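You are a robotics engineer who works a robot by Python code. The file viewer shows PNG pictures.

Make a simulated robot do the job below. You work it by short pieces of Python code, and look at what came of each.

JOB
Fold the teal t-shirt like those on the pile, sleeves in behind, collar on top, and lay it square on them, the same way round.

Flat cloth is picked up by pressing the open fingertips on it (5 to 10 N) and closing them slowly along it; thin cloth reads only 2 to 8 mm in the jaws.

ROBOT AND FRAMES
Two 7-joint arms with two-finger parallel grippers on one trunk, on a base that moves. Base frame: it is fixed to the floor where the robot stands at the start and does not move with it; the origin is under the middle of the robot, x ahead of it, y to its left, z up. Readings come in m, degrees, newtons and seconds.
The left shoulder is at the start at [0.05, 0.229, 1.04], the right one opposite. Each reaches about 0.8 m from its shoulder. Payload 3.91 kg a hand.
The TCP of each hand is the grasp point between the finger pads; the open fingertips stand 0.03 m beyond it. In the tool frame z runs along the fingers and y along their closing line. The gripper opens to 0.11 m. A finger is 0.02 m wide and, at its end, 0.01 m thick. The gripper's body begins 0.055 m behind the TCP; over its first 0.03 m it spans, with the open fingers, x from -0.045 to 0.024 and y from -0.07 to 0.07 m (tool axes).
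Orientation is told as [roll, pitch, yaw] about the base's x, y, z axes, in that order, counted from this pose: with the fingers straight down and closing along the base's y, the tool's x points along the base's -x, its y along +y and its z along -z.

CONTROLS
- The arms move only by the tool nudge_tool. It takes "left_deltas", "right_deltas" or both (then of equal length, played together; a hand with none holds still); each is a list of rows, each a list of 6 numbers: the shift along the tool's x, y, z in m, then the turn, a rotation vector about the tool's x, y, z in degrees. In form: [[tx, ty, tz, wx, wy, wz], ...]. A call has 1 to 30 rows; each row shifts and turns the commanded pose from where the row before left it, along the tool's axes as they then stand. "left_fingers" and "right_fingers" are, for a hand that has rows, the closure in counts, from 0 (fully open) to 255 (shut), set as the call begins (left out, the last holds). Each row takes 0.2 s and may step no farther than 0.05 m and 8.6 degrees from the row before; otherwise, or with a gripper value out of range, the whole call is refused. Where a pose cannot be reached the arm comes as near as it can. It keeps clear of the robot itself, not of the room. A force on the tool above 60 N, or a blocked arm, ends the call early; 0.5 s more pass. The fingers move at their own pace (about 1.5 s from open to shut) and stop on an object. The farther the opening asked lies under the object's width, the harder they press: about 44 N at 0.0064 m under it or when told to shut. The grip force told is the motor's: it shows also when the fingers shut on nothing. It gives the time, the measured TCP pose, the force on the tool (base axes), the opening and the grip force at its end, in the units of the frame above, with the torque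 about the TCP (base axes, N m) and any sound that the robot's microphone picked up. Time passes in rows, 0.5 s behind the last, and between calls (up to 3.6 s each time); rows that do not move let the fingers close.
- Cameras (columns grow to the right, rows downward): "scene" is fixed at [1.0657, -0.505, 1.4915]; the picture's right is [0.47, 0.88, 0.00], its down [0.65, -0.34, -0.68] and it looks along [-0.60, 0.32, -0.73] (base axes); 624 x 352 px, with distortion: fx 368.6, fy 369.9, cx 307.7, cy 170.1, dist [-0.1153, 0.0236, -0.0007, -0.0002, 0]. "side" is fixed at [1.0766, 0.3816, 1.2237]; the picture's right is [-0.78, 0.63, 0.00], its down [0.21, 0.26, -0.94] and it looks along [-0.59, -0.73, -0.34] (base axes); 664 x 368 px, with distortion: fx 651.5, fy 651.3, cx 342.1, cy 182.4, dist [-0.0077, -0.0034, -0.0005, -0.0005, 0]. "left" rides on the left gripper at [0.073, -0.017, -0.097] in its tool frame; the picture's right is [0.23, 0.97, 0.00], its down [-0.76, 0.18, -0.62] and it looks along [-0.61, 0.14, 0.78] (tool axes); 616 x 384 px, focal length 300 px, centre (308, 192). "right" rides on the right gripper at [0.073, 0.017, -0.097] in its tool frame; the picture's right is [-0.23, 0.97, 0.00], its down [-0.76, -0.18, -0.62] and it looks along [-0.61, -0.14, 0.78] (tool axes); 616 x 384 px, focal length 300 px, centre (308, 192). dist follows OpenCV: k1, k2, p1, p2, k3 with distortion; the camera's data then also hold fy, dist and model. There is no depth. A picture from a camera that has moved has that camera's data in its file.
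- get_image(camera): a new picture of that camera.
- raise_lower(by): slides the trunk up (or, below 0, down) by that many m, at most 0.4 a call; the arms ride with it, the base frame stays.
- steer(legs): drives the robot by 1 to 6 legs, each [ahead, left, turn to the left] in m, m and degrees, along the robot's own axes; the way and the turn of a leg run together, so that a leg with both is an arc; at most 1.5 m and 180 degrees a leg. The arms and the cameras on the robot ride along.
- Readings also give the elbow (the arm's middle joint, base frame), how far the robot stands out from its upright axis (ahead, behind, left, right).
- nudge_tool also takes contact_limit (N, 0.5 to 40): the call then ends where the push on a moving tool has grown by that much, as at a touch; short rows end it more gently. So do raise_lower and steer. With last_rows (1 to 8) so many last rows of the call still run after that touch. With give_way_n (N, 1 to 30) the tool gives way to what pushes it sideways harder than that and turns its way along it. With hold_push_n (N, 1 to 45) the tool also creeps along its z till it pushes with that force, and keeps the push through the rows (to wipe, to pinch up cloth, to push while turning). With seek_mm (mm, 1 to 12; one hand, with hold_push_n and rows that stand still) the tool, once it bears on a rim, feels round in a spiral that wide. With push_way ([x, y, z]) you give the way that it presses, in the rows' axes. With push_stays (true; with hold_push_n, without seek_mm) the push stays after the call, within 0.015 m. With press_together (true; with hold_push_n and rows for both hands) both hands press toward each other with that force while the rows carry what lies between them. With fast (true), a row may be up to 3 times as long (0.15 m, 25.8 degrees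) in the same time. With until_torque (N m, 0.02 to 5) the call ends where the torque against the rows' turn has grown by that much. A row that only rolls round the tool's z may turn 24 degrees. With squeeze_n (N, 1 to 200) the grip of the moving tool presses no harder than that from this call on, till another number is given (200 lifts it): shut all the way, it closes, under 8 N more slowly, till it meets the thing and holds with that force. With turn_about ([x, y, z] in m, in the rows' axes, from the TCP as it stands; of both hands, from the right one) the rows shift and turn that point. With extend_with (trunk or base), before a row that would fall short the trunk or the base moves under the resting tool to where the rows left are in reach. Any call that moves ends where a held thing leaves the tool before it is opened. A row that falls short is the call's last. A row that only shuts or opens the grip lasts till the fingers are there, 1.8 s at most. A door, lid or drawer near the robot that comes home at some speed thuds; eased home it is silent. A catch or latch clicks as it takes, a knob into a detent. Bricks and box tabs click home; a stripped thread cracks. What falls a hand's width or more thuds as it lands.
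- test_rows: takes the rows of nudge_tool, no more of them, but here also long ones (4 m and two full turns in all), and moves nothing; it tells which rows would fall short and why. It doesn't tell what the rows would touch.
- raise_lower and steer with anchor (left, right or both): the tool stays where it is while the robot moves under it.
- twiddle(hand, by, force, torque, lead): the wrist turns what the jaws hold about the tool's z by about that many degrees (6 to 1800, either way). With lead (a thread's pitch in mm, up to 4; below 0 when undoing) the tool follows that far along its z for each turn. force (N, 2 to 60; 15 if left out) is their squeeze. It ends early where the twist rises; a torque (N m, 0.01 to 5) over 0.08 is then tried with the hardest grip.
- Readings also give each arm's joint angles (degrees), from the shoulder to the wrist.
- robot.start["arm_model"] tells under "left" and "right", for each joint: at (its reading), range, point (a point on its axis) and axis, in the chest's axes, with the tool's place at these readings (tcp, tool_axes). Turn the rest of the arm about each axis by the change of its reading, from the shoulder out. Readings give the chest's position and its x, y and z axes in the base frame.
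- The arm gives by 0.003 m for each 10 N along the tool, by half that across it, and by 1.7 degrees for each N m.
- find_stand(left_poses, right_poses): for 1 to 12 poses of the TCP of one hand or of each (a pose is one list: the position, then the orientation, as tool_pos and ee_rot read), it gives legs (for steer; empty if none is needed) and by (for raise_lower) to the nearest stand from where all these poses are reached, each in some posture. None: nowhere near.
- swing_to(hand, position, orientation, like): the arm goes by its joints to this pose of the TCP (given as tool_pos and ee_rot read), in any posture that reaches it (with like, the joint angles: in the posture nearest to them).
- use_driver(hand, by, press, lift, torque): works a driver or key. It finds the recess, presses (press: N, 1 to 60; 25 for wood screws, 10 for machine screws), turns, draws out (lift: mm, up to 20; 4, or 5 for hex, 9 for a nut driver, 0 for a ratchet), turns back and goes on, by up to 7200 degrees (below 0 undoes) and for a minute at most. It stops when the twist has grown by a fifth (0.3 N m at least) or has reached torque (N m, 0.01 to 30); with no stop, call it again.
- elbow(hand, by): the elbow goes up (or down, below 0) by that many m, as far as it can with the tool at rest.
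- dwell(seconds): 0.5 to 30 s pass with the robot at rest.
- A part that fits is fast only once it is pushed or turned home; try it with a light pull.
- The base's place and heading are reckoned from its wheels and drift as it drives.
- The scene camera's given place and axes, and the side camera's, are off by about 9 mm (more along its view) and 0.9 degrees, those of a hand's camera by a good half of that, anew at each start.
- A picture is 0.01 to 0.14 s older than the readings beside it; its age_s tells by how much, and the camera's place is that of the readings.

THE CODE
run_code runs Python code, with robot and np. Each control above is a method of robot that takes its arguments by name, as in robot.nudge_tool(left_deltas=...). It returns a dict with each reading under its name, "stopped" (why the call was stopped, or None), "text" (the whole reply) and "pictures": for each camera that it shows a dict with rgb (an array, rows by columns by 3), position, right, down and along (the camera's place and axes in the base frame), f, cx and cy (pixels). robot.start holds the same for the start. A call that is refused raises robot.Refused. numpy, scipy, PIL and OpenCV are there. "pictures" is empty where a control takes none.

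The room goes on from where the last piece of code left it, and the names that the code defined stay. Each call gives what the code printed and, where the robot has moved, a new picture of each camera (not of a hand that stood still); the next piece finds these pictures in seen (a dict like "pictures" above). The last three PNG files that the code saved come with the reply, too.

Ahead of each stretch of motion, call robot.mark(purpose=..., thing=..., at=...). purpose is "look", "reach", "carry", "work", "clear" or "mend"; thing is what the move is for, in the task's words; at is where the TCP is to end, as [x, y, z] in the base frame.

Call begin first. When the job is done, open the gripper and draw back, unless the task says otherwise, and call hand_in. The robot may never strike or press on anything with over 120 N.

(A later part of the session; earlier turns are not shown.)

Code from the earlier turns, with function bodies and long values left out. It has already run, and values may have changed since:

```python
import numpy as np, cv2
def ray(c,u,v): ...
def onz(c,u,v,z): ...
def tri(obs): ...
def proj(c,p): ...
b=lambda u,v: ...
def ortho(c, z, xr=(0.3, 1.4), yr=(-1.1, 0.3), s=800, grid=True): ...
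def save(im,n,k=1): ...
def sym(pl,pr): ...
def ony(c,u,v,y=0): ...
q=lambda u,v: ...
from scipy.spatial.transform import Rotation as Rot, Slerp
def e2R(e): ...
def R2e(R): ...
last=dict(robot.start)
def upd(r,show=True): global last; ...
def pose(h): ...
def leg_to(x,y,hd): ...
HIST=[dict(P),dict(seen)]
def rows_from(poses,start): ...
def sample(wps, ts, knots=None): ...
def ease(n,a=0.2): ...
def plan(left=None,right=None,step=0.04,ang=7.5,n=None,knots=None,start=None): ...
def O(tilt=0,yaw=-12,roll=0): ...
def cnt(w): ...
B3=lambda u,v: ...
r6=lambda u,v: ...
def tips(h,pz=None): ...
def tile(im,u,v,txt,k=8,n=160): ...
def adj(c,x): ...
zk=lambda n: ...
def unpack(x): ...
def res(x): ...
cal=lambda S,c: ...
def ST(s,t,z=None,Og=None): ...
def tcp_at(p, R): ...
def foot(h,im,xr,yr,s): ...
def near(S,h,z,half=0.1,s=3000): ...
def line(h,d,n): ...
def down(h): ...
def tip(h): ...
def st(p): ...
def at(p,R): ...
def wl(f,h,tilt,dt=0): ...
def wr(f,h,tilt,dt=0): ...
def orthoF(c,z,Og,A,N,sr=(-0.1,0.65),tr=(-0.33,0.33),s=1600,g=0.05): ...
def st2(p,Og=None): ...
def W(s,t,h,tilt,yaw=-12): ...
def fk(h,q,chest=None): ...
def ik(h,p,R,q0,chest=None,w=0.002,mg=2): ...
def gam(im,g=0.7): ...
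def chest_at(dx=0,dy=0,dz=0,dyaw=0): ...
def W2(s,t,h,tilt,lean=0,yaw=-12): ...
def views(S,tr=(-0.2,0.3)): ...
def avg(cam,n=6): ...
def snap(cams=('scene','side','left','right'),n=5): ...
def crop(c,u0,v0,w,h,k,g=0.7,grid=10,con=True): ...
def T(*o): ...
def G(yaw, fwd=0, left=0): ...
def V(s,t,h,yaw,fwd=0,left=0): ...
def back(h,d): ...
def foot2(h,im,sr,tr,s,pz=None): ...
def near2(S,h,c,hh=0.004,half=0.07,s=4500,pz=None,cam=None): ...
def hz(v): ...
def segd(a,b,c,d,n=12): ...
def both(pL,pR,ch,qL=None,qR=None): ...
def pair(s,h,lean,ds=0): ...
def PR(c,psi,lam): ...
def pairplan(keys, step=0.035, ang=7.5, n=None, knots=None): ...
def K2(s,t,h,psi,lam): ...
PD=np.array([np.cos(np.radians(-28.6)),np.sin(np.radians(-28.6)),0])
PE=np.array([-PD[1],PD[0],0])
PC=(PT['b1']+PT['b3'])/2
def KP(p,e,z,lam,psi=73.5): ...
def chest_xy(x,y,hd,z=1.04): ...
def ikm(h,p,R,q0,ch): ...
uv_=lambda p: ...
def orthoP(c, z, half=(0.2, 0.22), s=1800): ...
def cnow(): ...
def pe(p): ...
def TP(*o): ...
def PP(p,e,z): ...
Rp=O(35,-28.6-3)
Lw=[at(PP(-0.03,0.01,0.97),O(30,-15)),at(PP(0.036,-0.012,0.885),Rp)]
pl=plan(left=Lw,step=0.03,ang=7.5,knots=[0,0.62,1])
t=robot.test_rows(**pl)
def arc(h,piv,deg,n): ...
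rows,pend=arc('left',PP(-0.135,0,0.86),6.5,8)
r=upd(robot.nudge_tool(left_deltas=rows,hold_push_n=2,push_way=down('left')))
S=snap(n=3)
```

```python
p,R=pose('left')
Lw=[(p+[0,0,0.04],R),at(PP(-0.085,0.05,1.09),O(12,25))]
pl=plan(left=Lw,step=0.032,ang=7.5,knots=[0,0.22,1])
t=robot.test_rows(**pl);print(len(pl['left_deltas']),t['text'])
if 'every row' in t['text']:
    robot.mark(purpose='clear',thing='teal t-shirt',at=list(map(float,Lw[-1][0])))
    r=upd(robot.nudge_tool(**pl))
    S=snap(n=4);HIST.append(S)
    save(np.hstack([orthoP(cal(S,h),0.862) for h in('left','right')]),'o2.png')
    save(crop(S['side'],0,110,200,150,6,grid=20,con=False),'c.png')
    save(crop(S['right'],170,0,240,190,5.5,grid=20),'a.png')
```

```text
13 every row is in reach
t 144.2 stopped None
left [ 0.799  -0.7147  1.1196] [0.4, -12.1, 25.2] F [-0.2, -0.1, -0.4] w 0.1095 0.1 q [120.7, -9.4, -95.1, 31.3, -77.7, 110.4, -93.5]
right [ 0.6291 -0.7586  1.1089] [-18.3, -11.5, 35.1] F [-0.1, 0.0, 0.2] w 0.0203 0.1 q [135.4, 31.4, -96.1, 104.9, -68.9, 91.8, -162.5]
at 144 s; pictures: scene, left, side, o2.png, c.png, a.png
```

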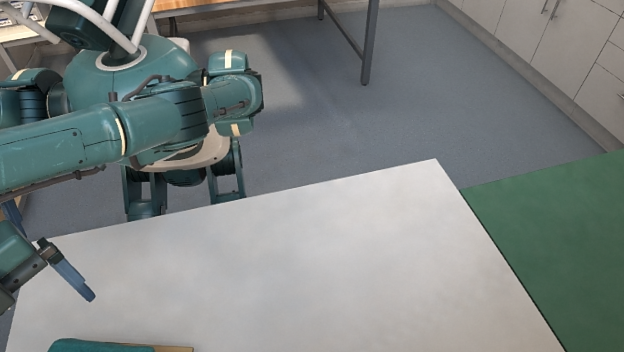

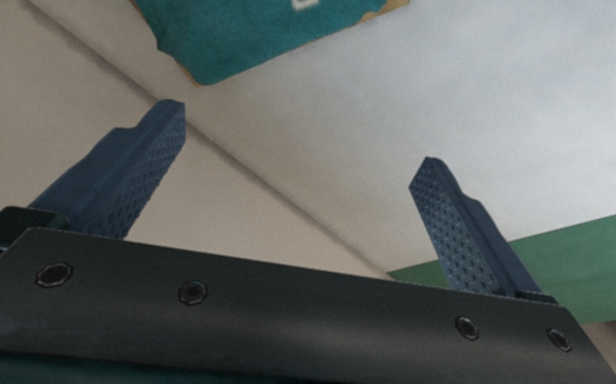

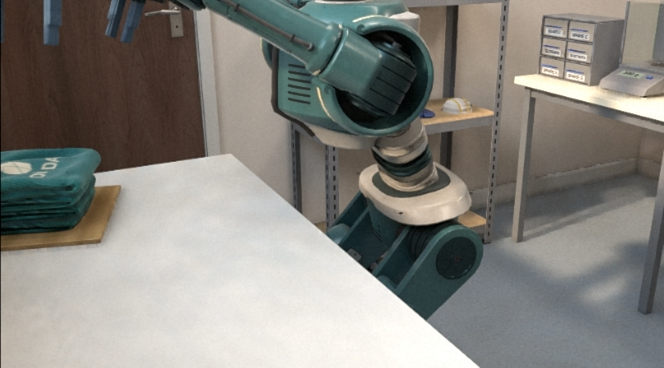

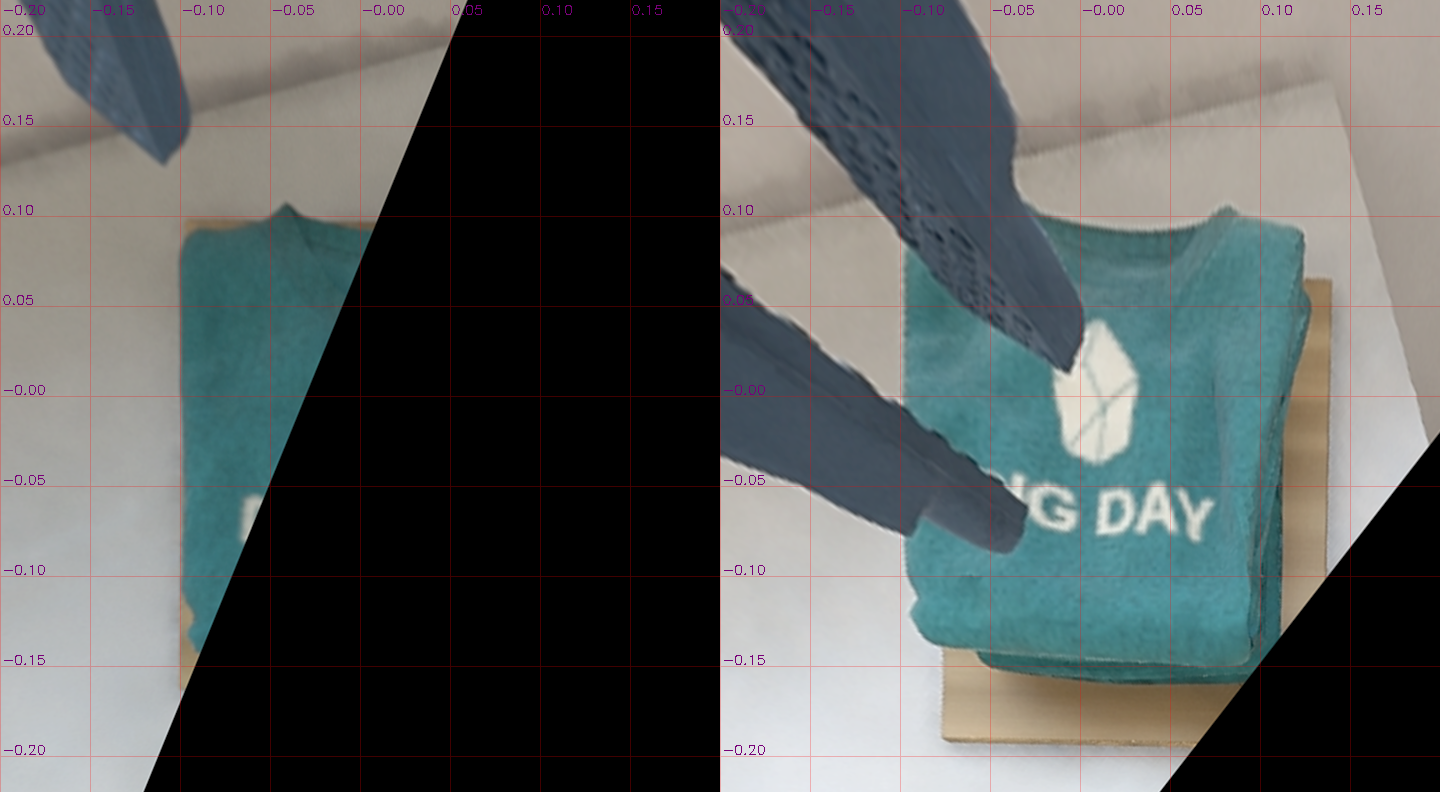

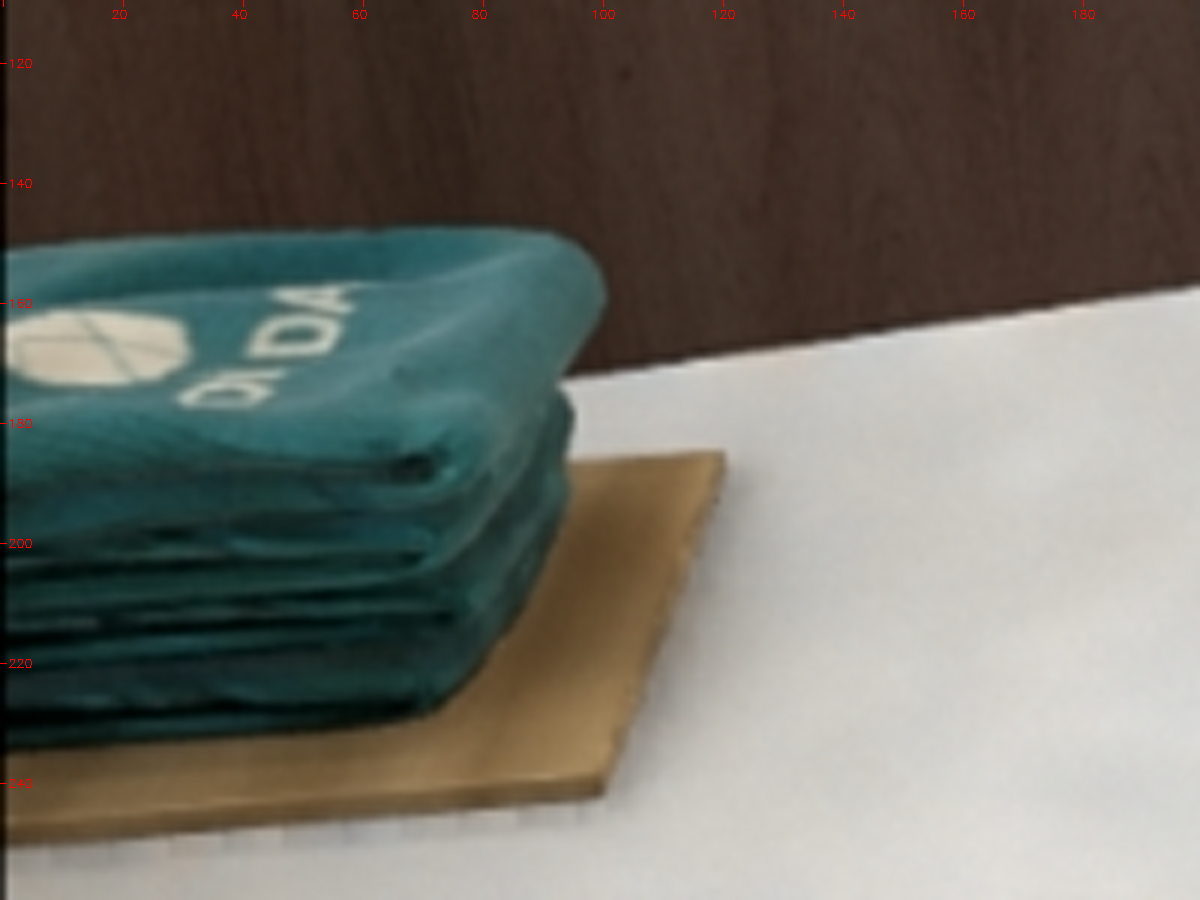

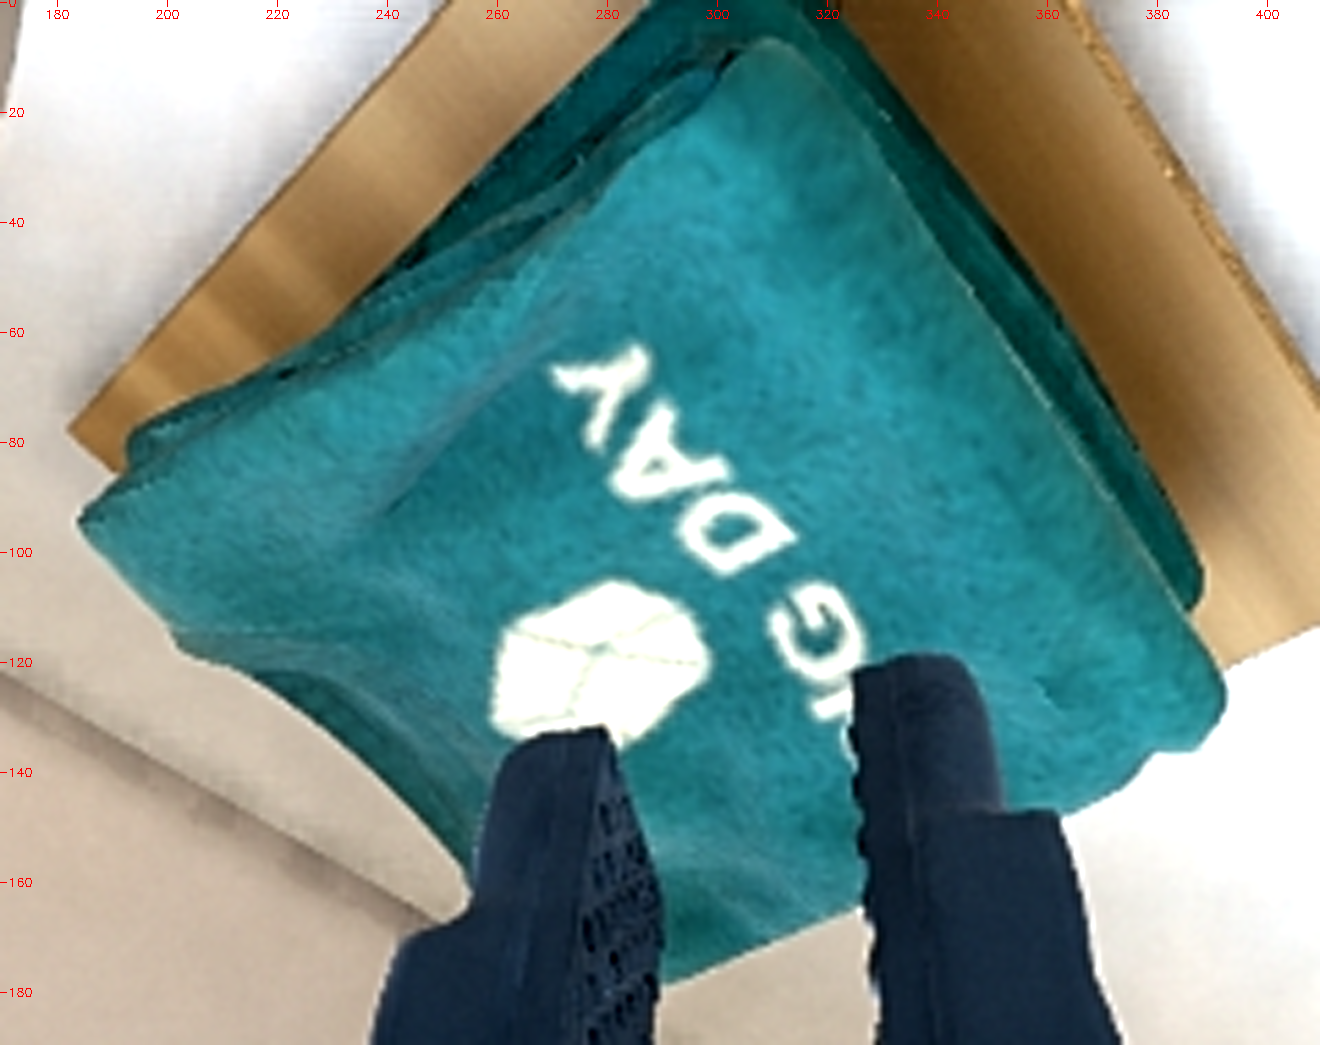

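```python
S=snap()
print({k:v['rgb'].shape for k,v in S.items()})
a=cv2.resize(S['scene']['rgb'],None,fx=2,fy=2,interpolation=cv2.INTER_CUBIC)
b=cv2.resize(S['side']['rgb'],None,fx=2,fy=2,interpolation=cv2.INTER_CUBIC)
save(a,'a.png'); save(b,'b.png')
c=np.vstack([S['left']['rgb'],S['right']['rgb']])
save(c,'c.png',1.7)
```

```text
{'scene': (352, 624, 3), 'side': (368, 664, 3), 'left': (384, 616, 3), 'right': (384, 616, 3)}
at 144 s; pictures: a.png, b.png, c.png
```

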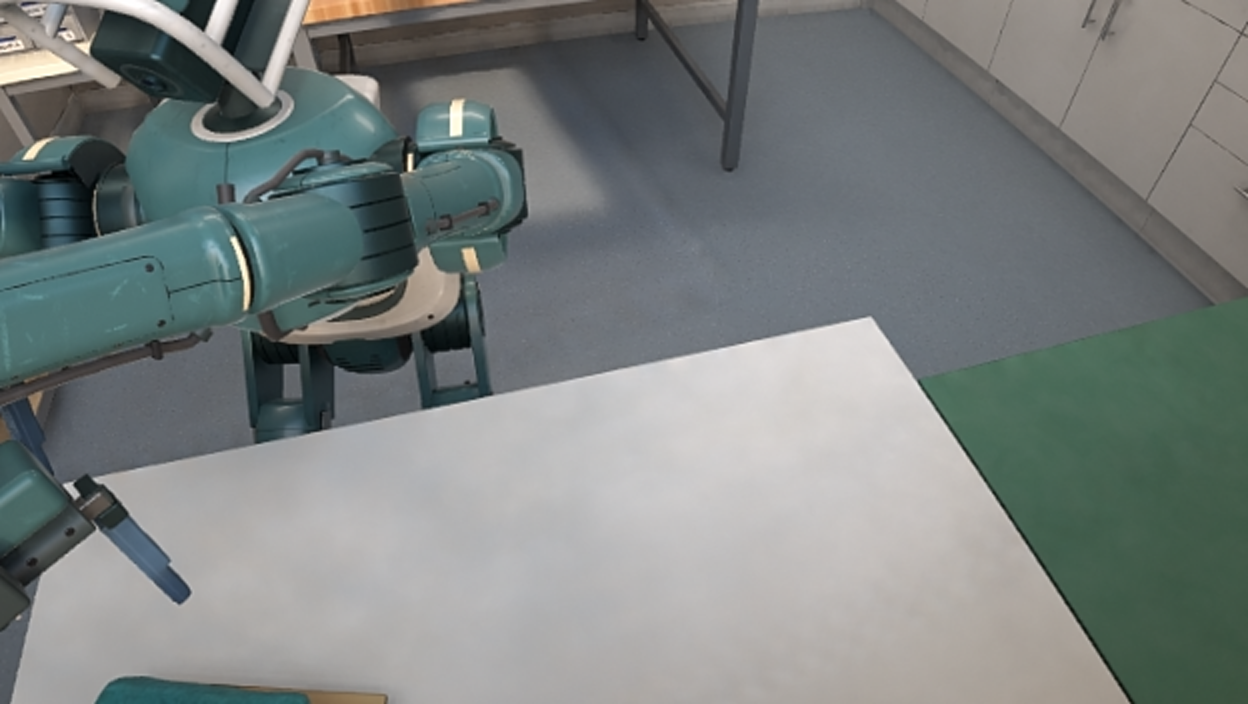

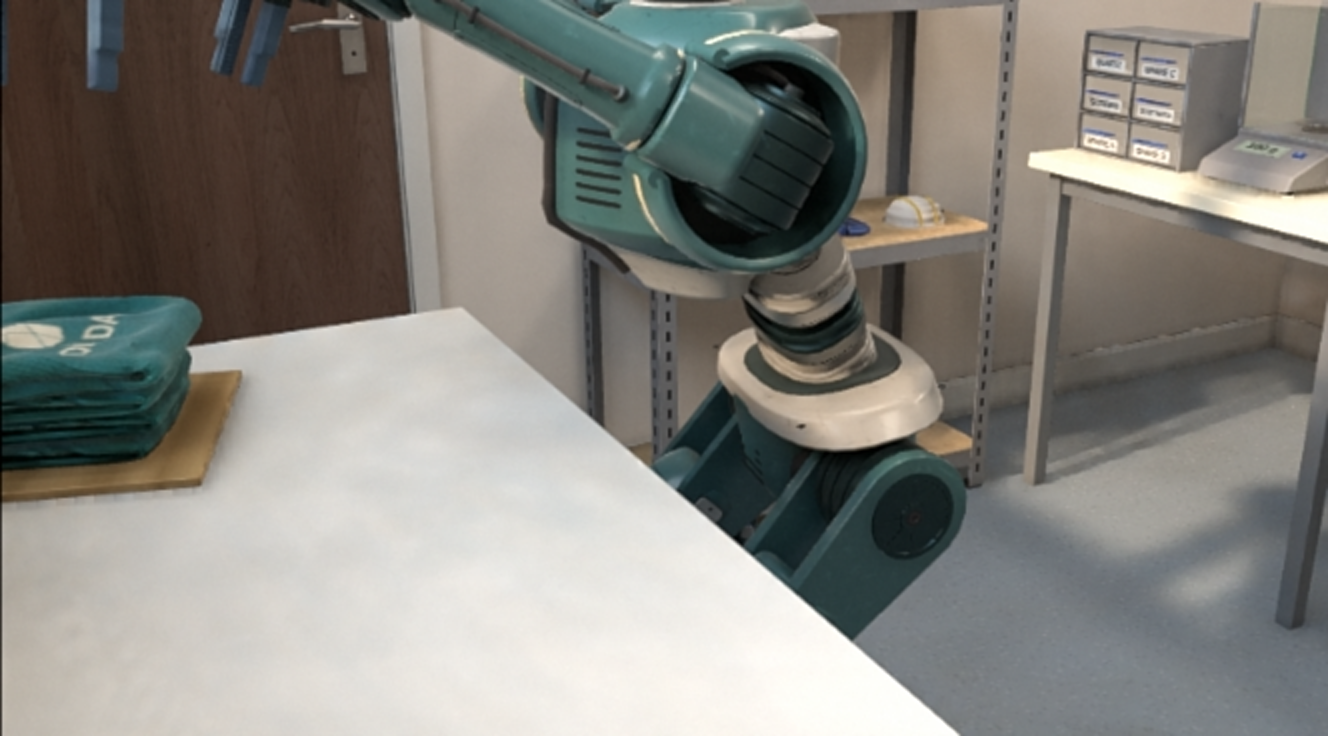

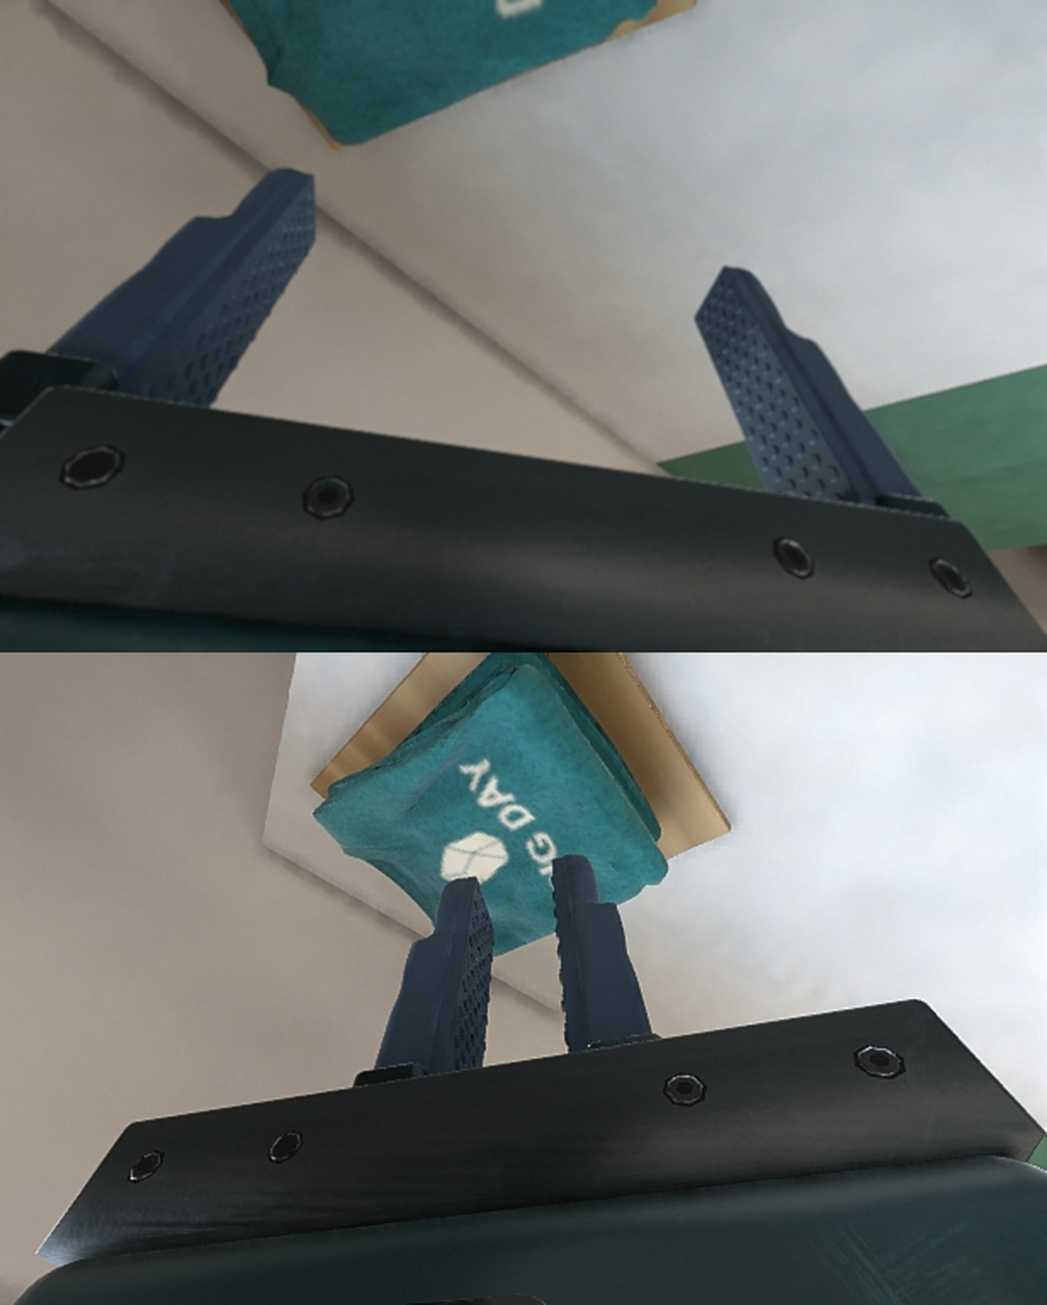

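```python
c=S['right']
im=crop(c,160,0,300,200,4,grid=20,con=False)
im=np.clip(im.astype('f4')*1.35,0,255).astype('u1')
save(im,'a.png')
o=orthoP(c,0.862)
print(o.shape)
o=np.ascontiguousarray(np.clip(o.astype('f4')*1.3,0,255).astype('u1'))
def px(p,e): return (int((0.2-e)*1800),int((0.22-p)*1800))
cv2.polylines(o,[np.array([px(-0.135,0.1),px(0.11,0.1),px(0.11,-0.098),px(-0.135,-0.098)])],True,(255,0,0),1)
save(o,'b.png',1.3)
im=crop(S['side'],0,130,140,130,7,grid=20,con=False)
save(np.clip(im.astype('f4')*1.5,0,255).astype('u1'),'c.png')
```

```text
(792, 720, 3)
at 144 s; pictures: a.png, b.png, c.png
```

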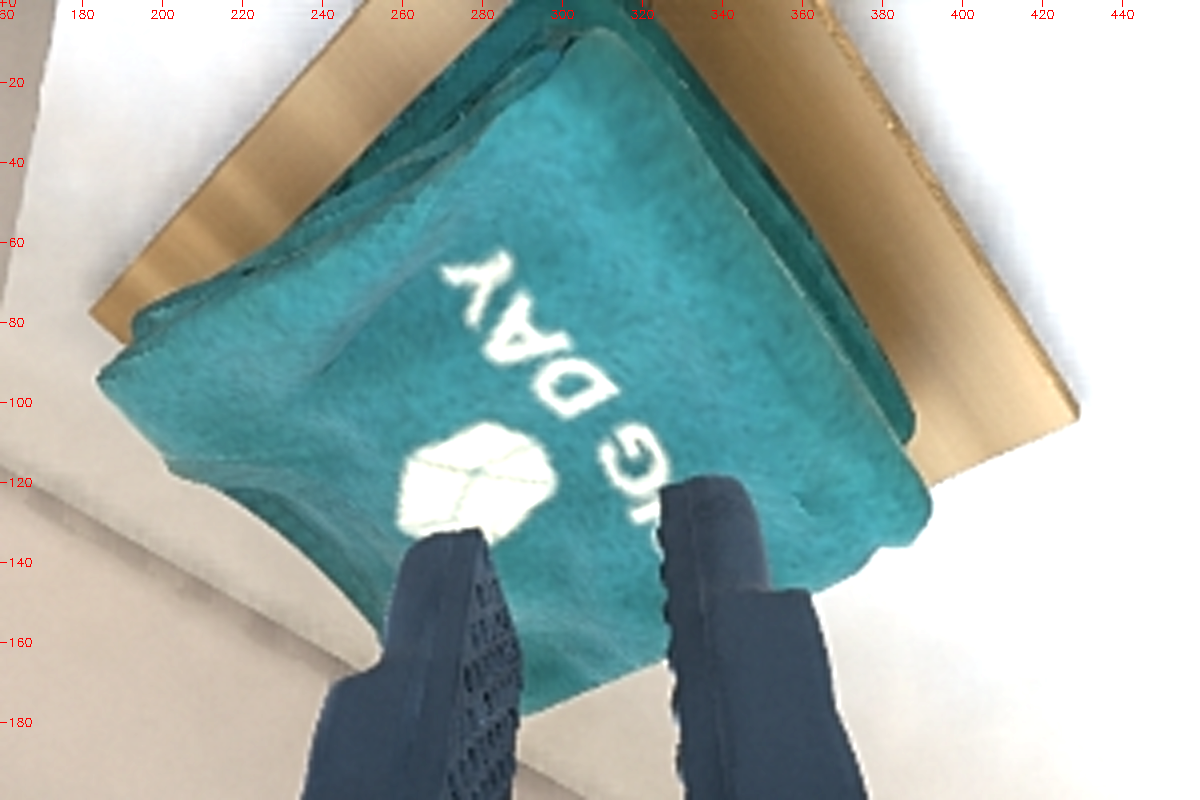

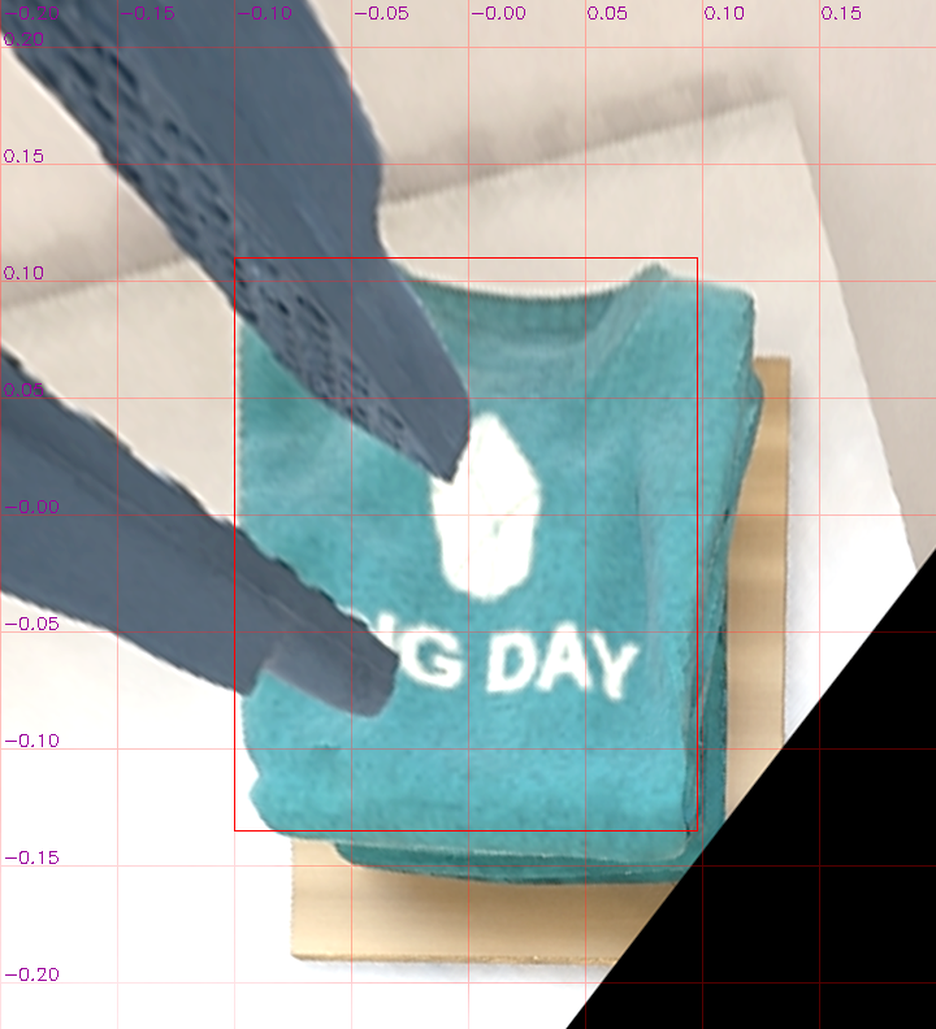

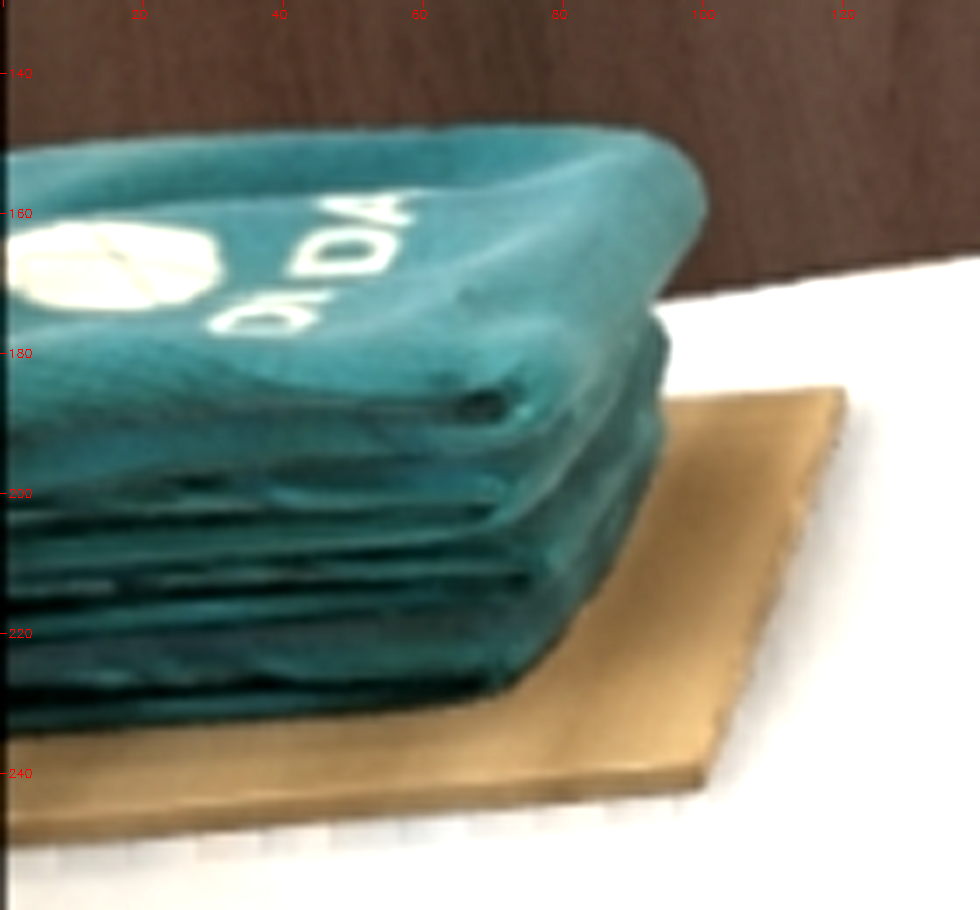

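```python
d=-0.03*PD-0.05*PE+np.array([0,0,0.01])
rows=line('right',d,5)
t=robot.test_rows(right_deltas=rows); print(t['text'][:400])
if 'short' not in t['text'] or 'no row' in t['text'].lower() or 'none' in t['text'].lower():
    robot.mark(purpose='clear',thing='teal t-shirt',at=[float(x) for x in pose('right')[0]+d])
    r=upd(robot.nudge_tool(right_deltas=rows,right_fingers=0))
```

```text
every row is in reach
t 145.5 stopped None
left [ 0.7991 -0.7148  1.1195] [0.3, -12.1, 25.2] F [-0.2, 0.0, -0.4] w 0.1095 0.0 q [120.7, -9.3, -95.1, 31.3, -77.8, 110.4, -93.5]
right [ 0.5778 -0.7878  1.1193] [-18.3, -11.8, 35.1] F [-0.1, 0.3, 0.1] w 0.1095 0.1 q [138.2, 41.2, -93.4, 112.9, -66.2, 95.7, -162.9]
at 146 s; pictures: scene, right, side
```

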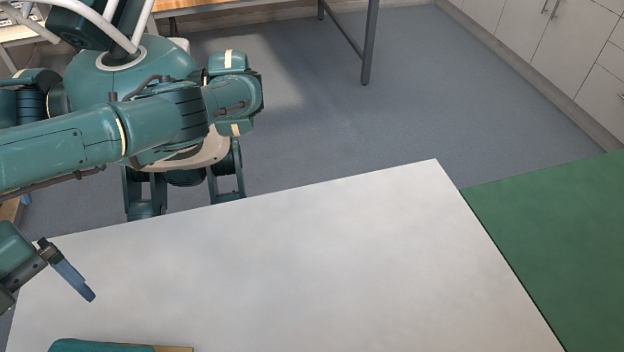

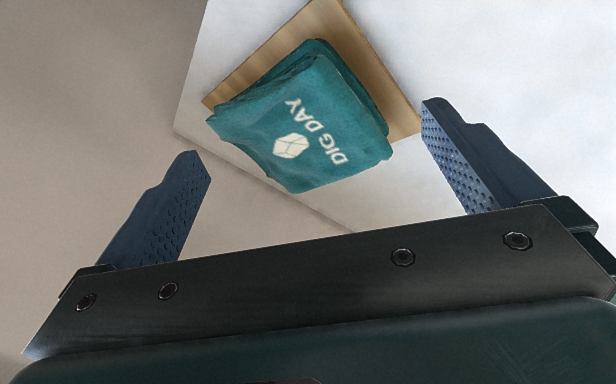

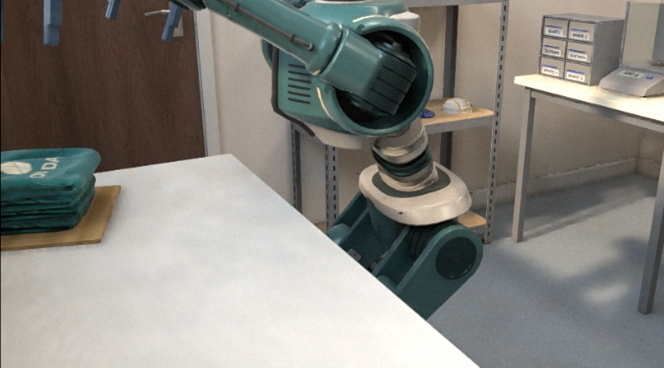

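```python
S=snap(('right',))
c=S['right']
im=crop(c,180,0,260,210,4,grid=20,con=False)
save(np.clip(im.astype('f4')*1.35,0,255).astype('u1'),'a.png')
o=orthoP(c,0.864)
o=np.ascontiguousarray(np.clip(o.astype('f4')*1.2,0,255).astype('u1'))
cv2.polylines(o,[np.array([px(-0.135,0.1),px(0.11,0.1),px(0.11,-0.098),px(-0.135,-0.098)])],True,(255,0,0),1)
save(o,'b.png',1.3)
```

```text
at 146 s; pictures: a.png, b.png
```

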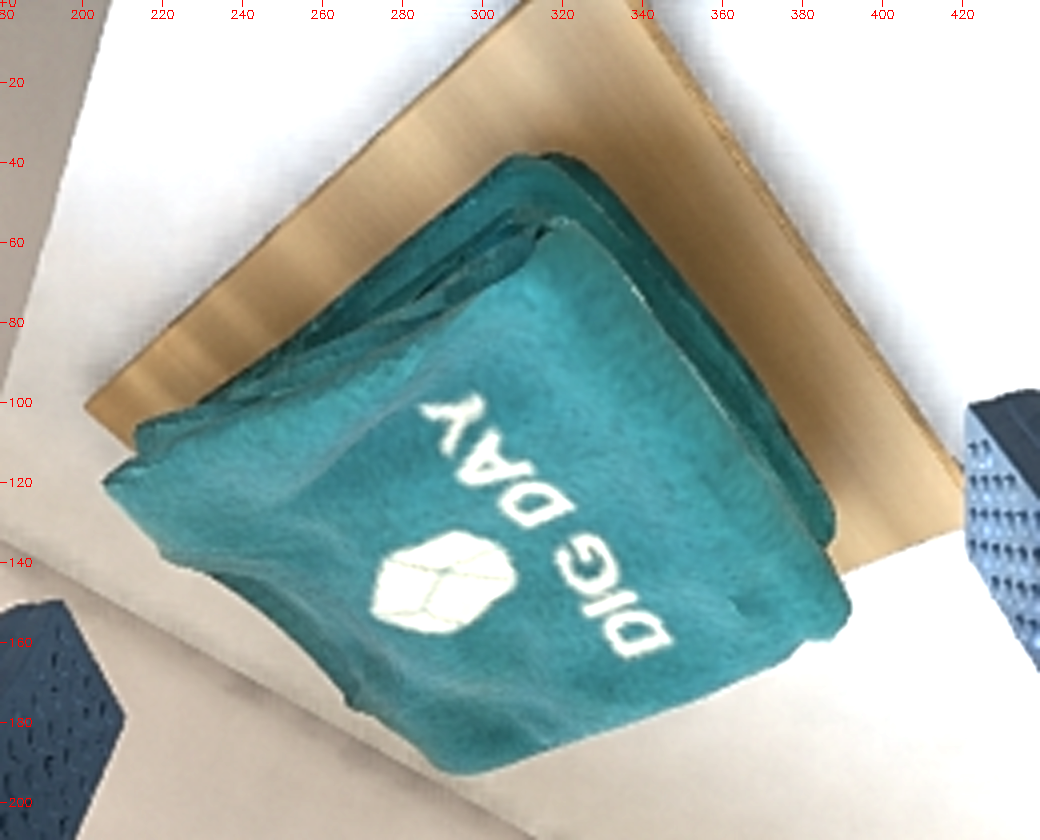

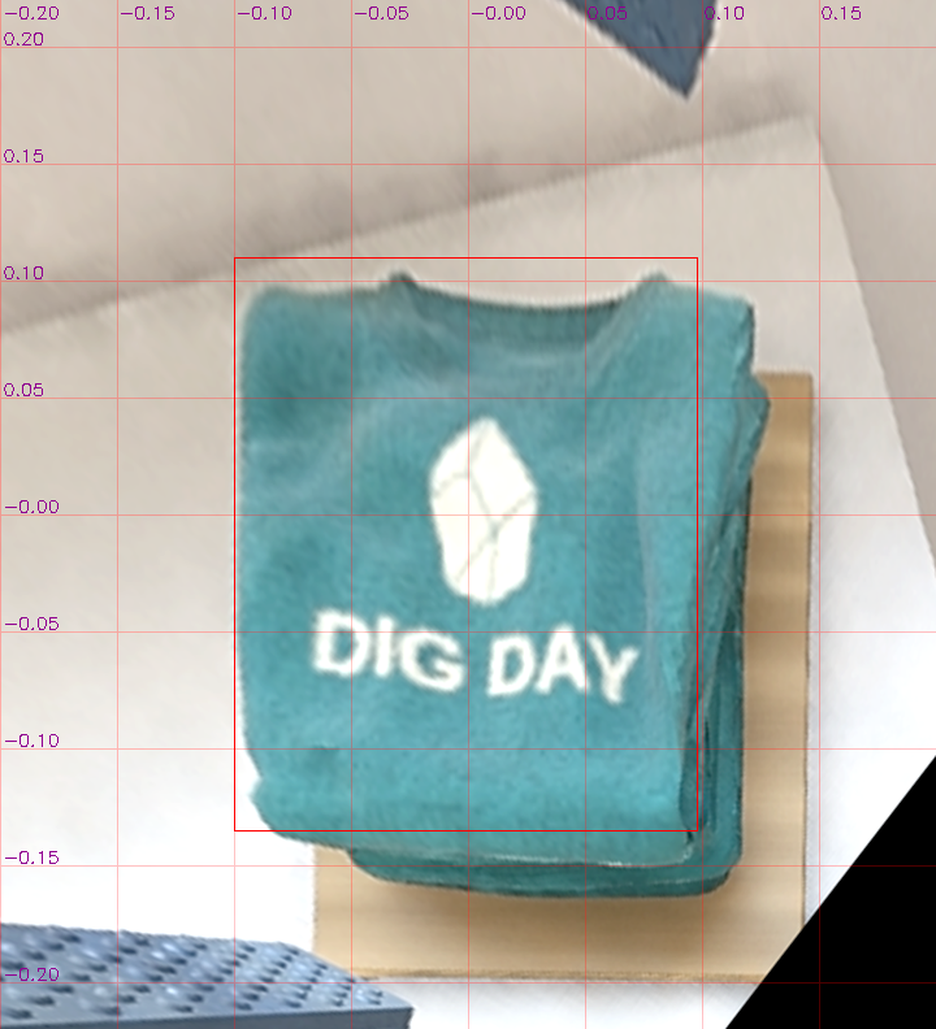

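Request:
hand_in()

```text
Handed in.
```

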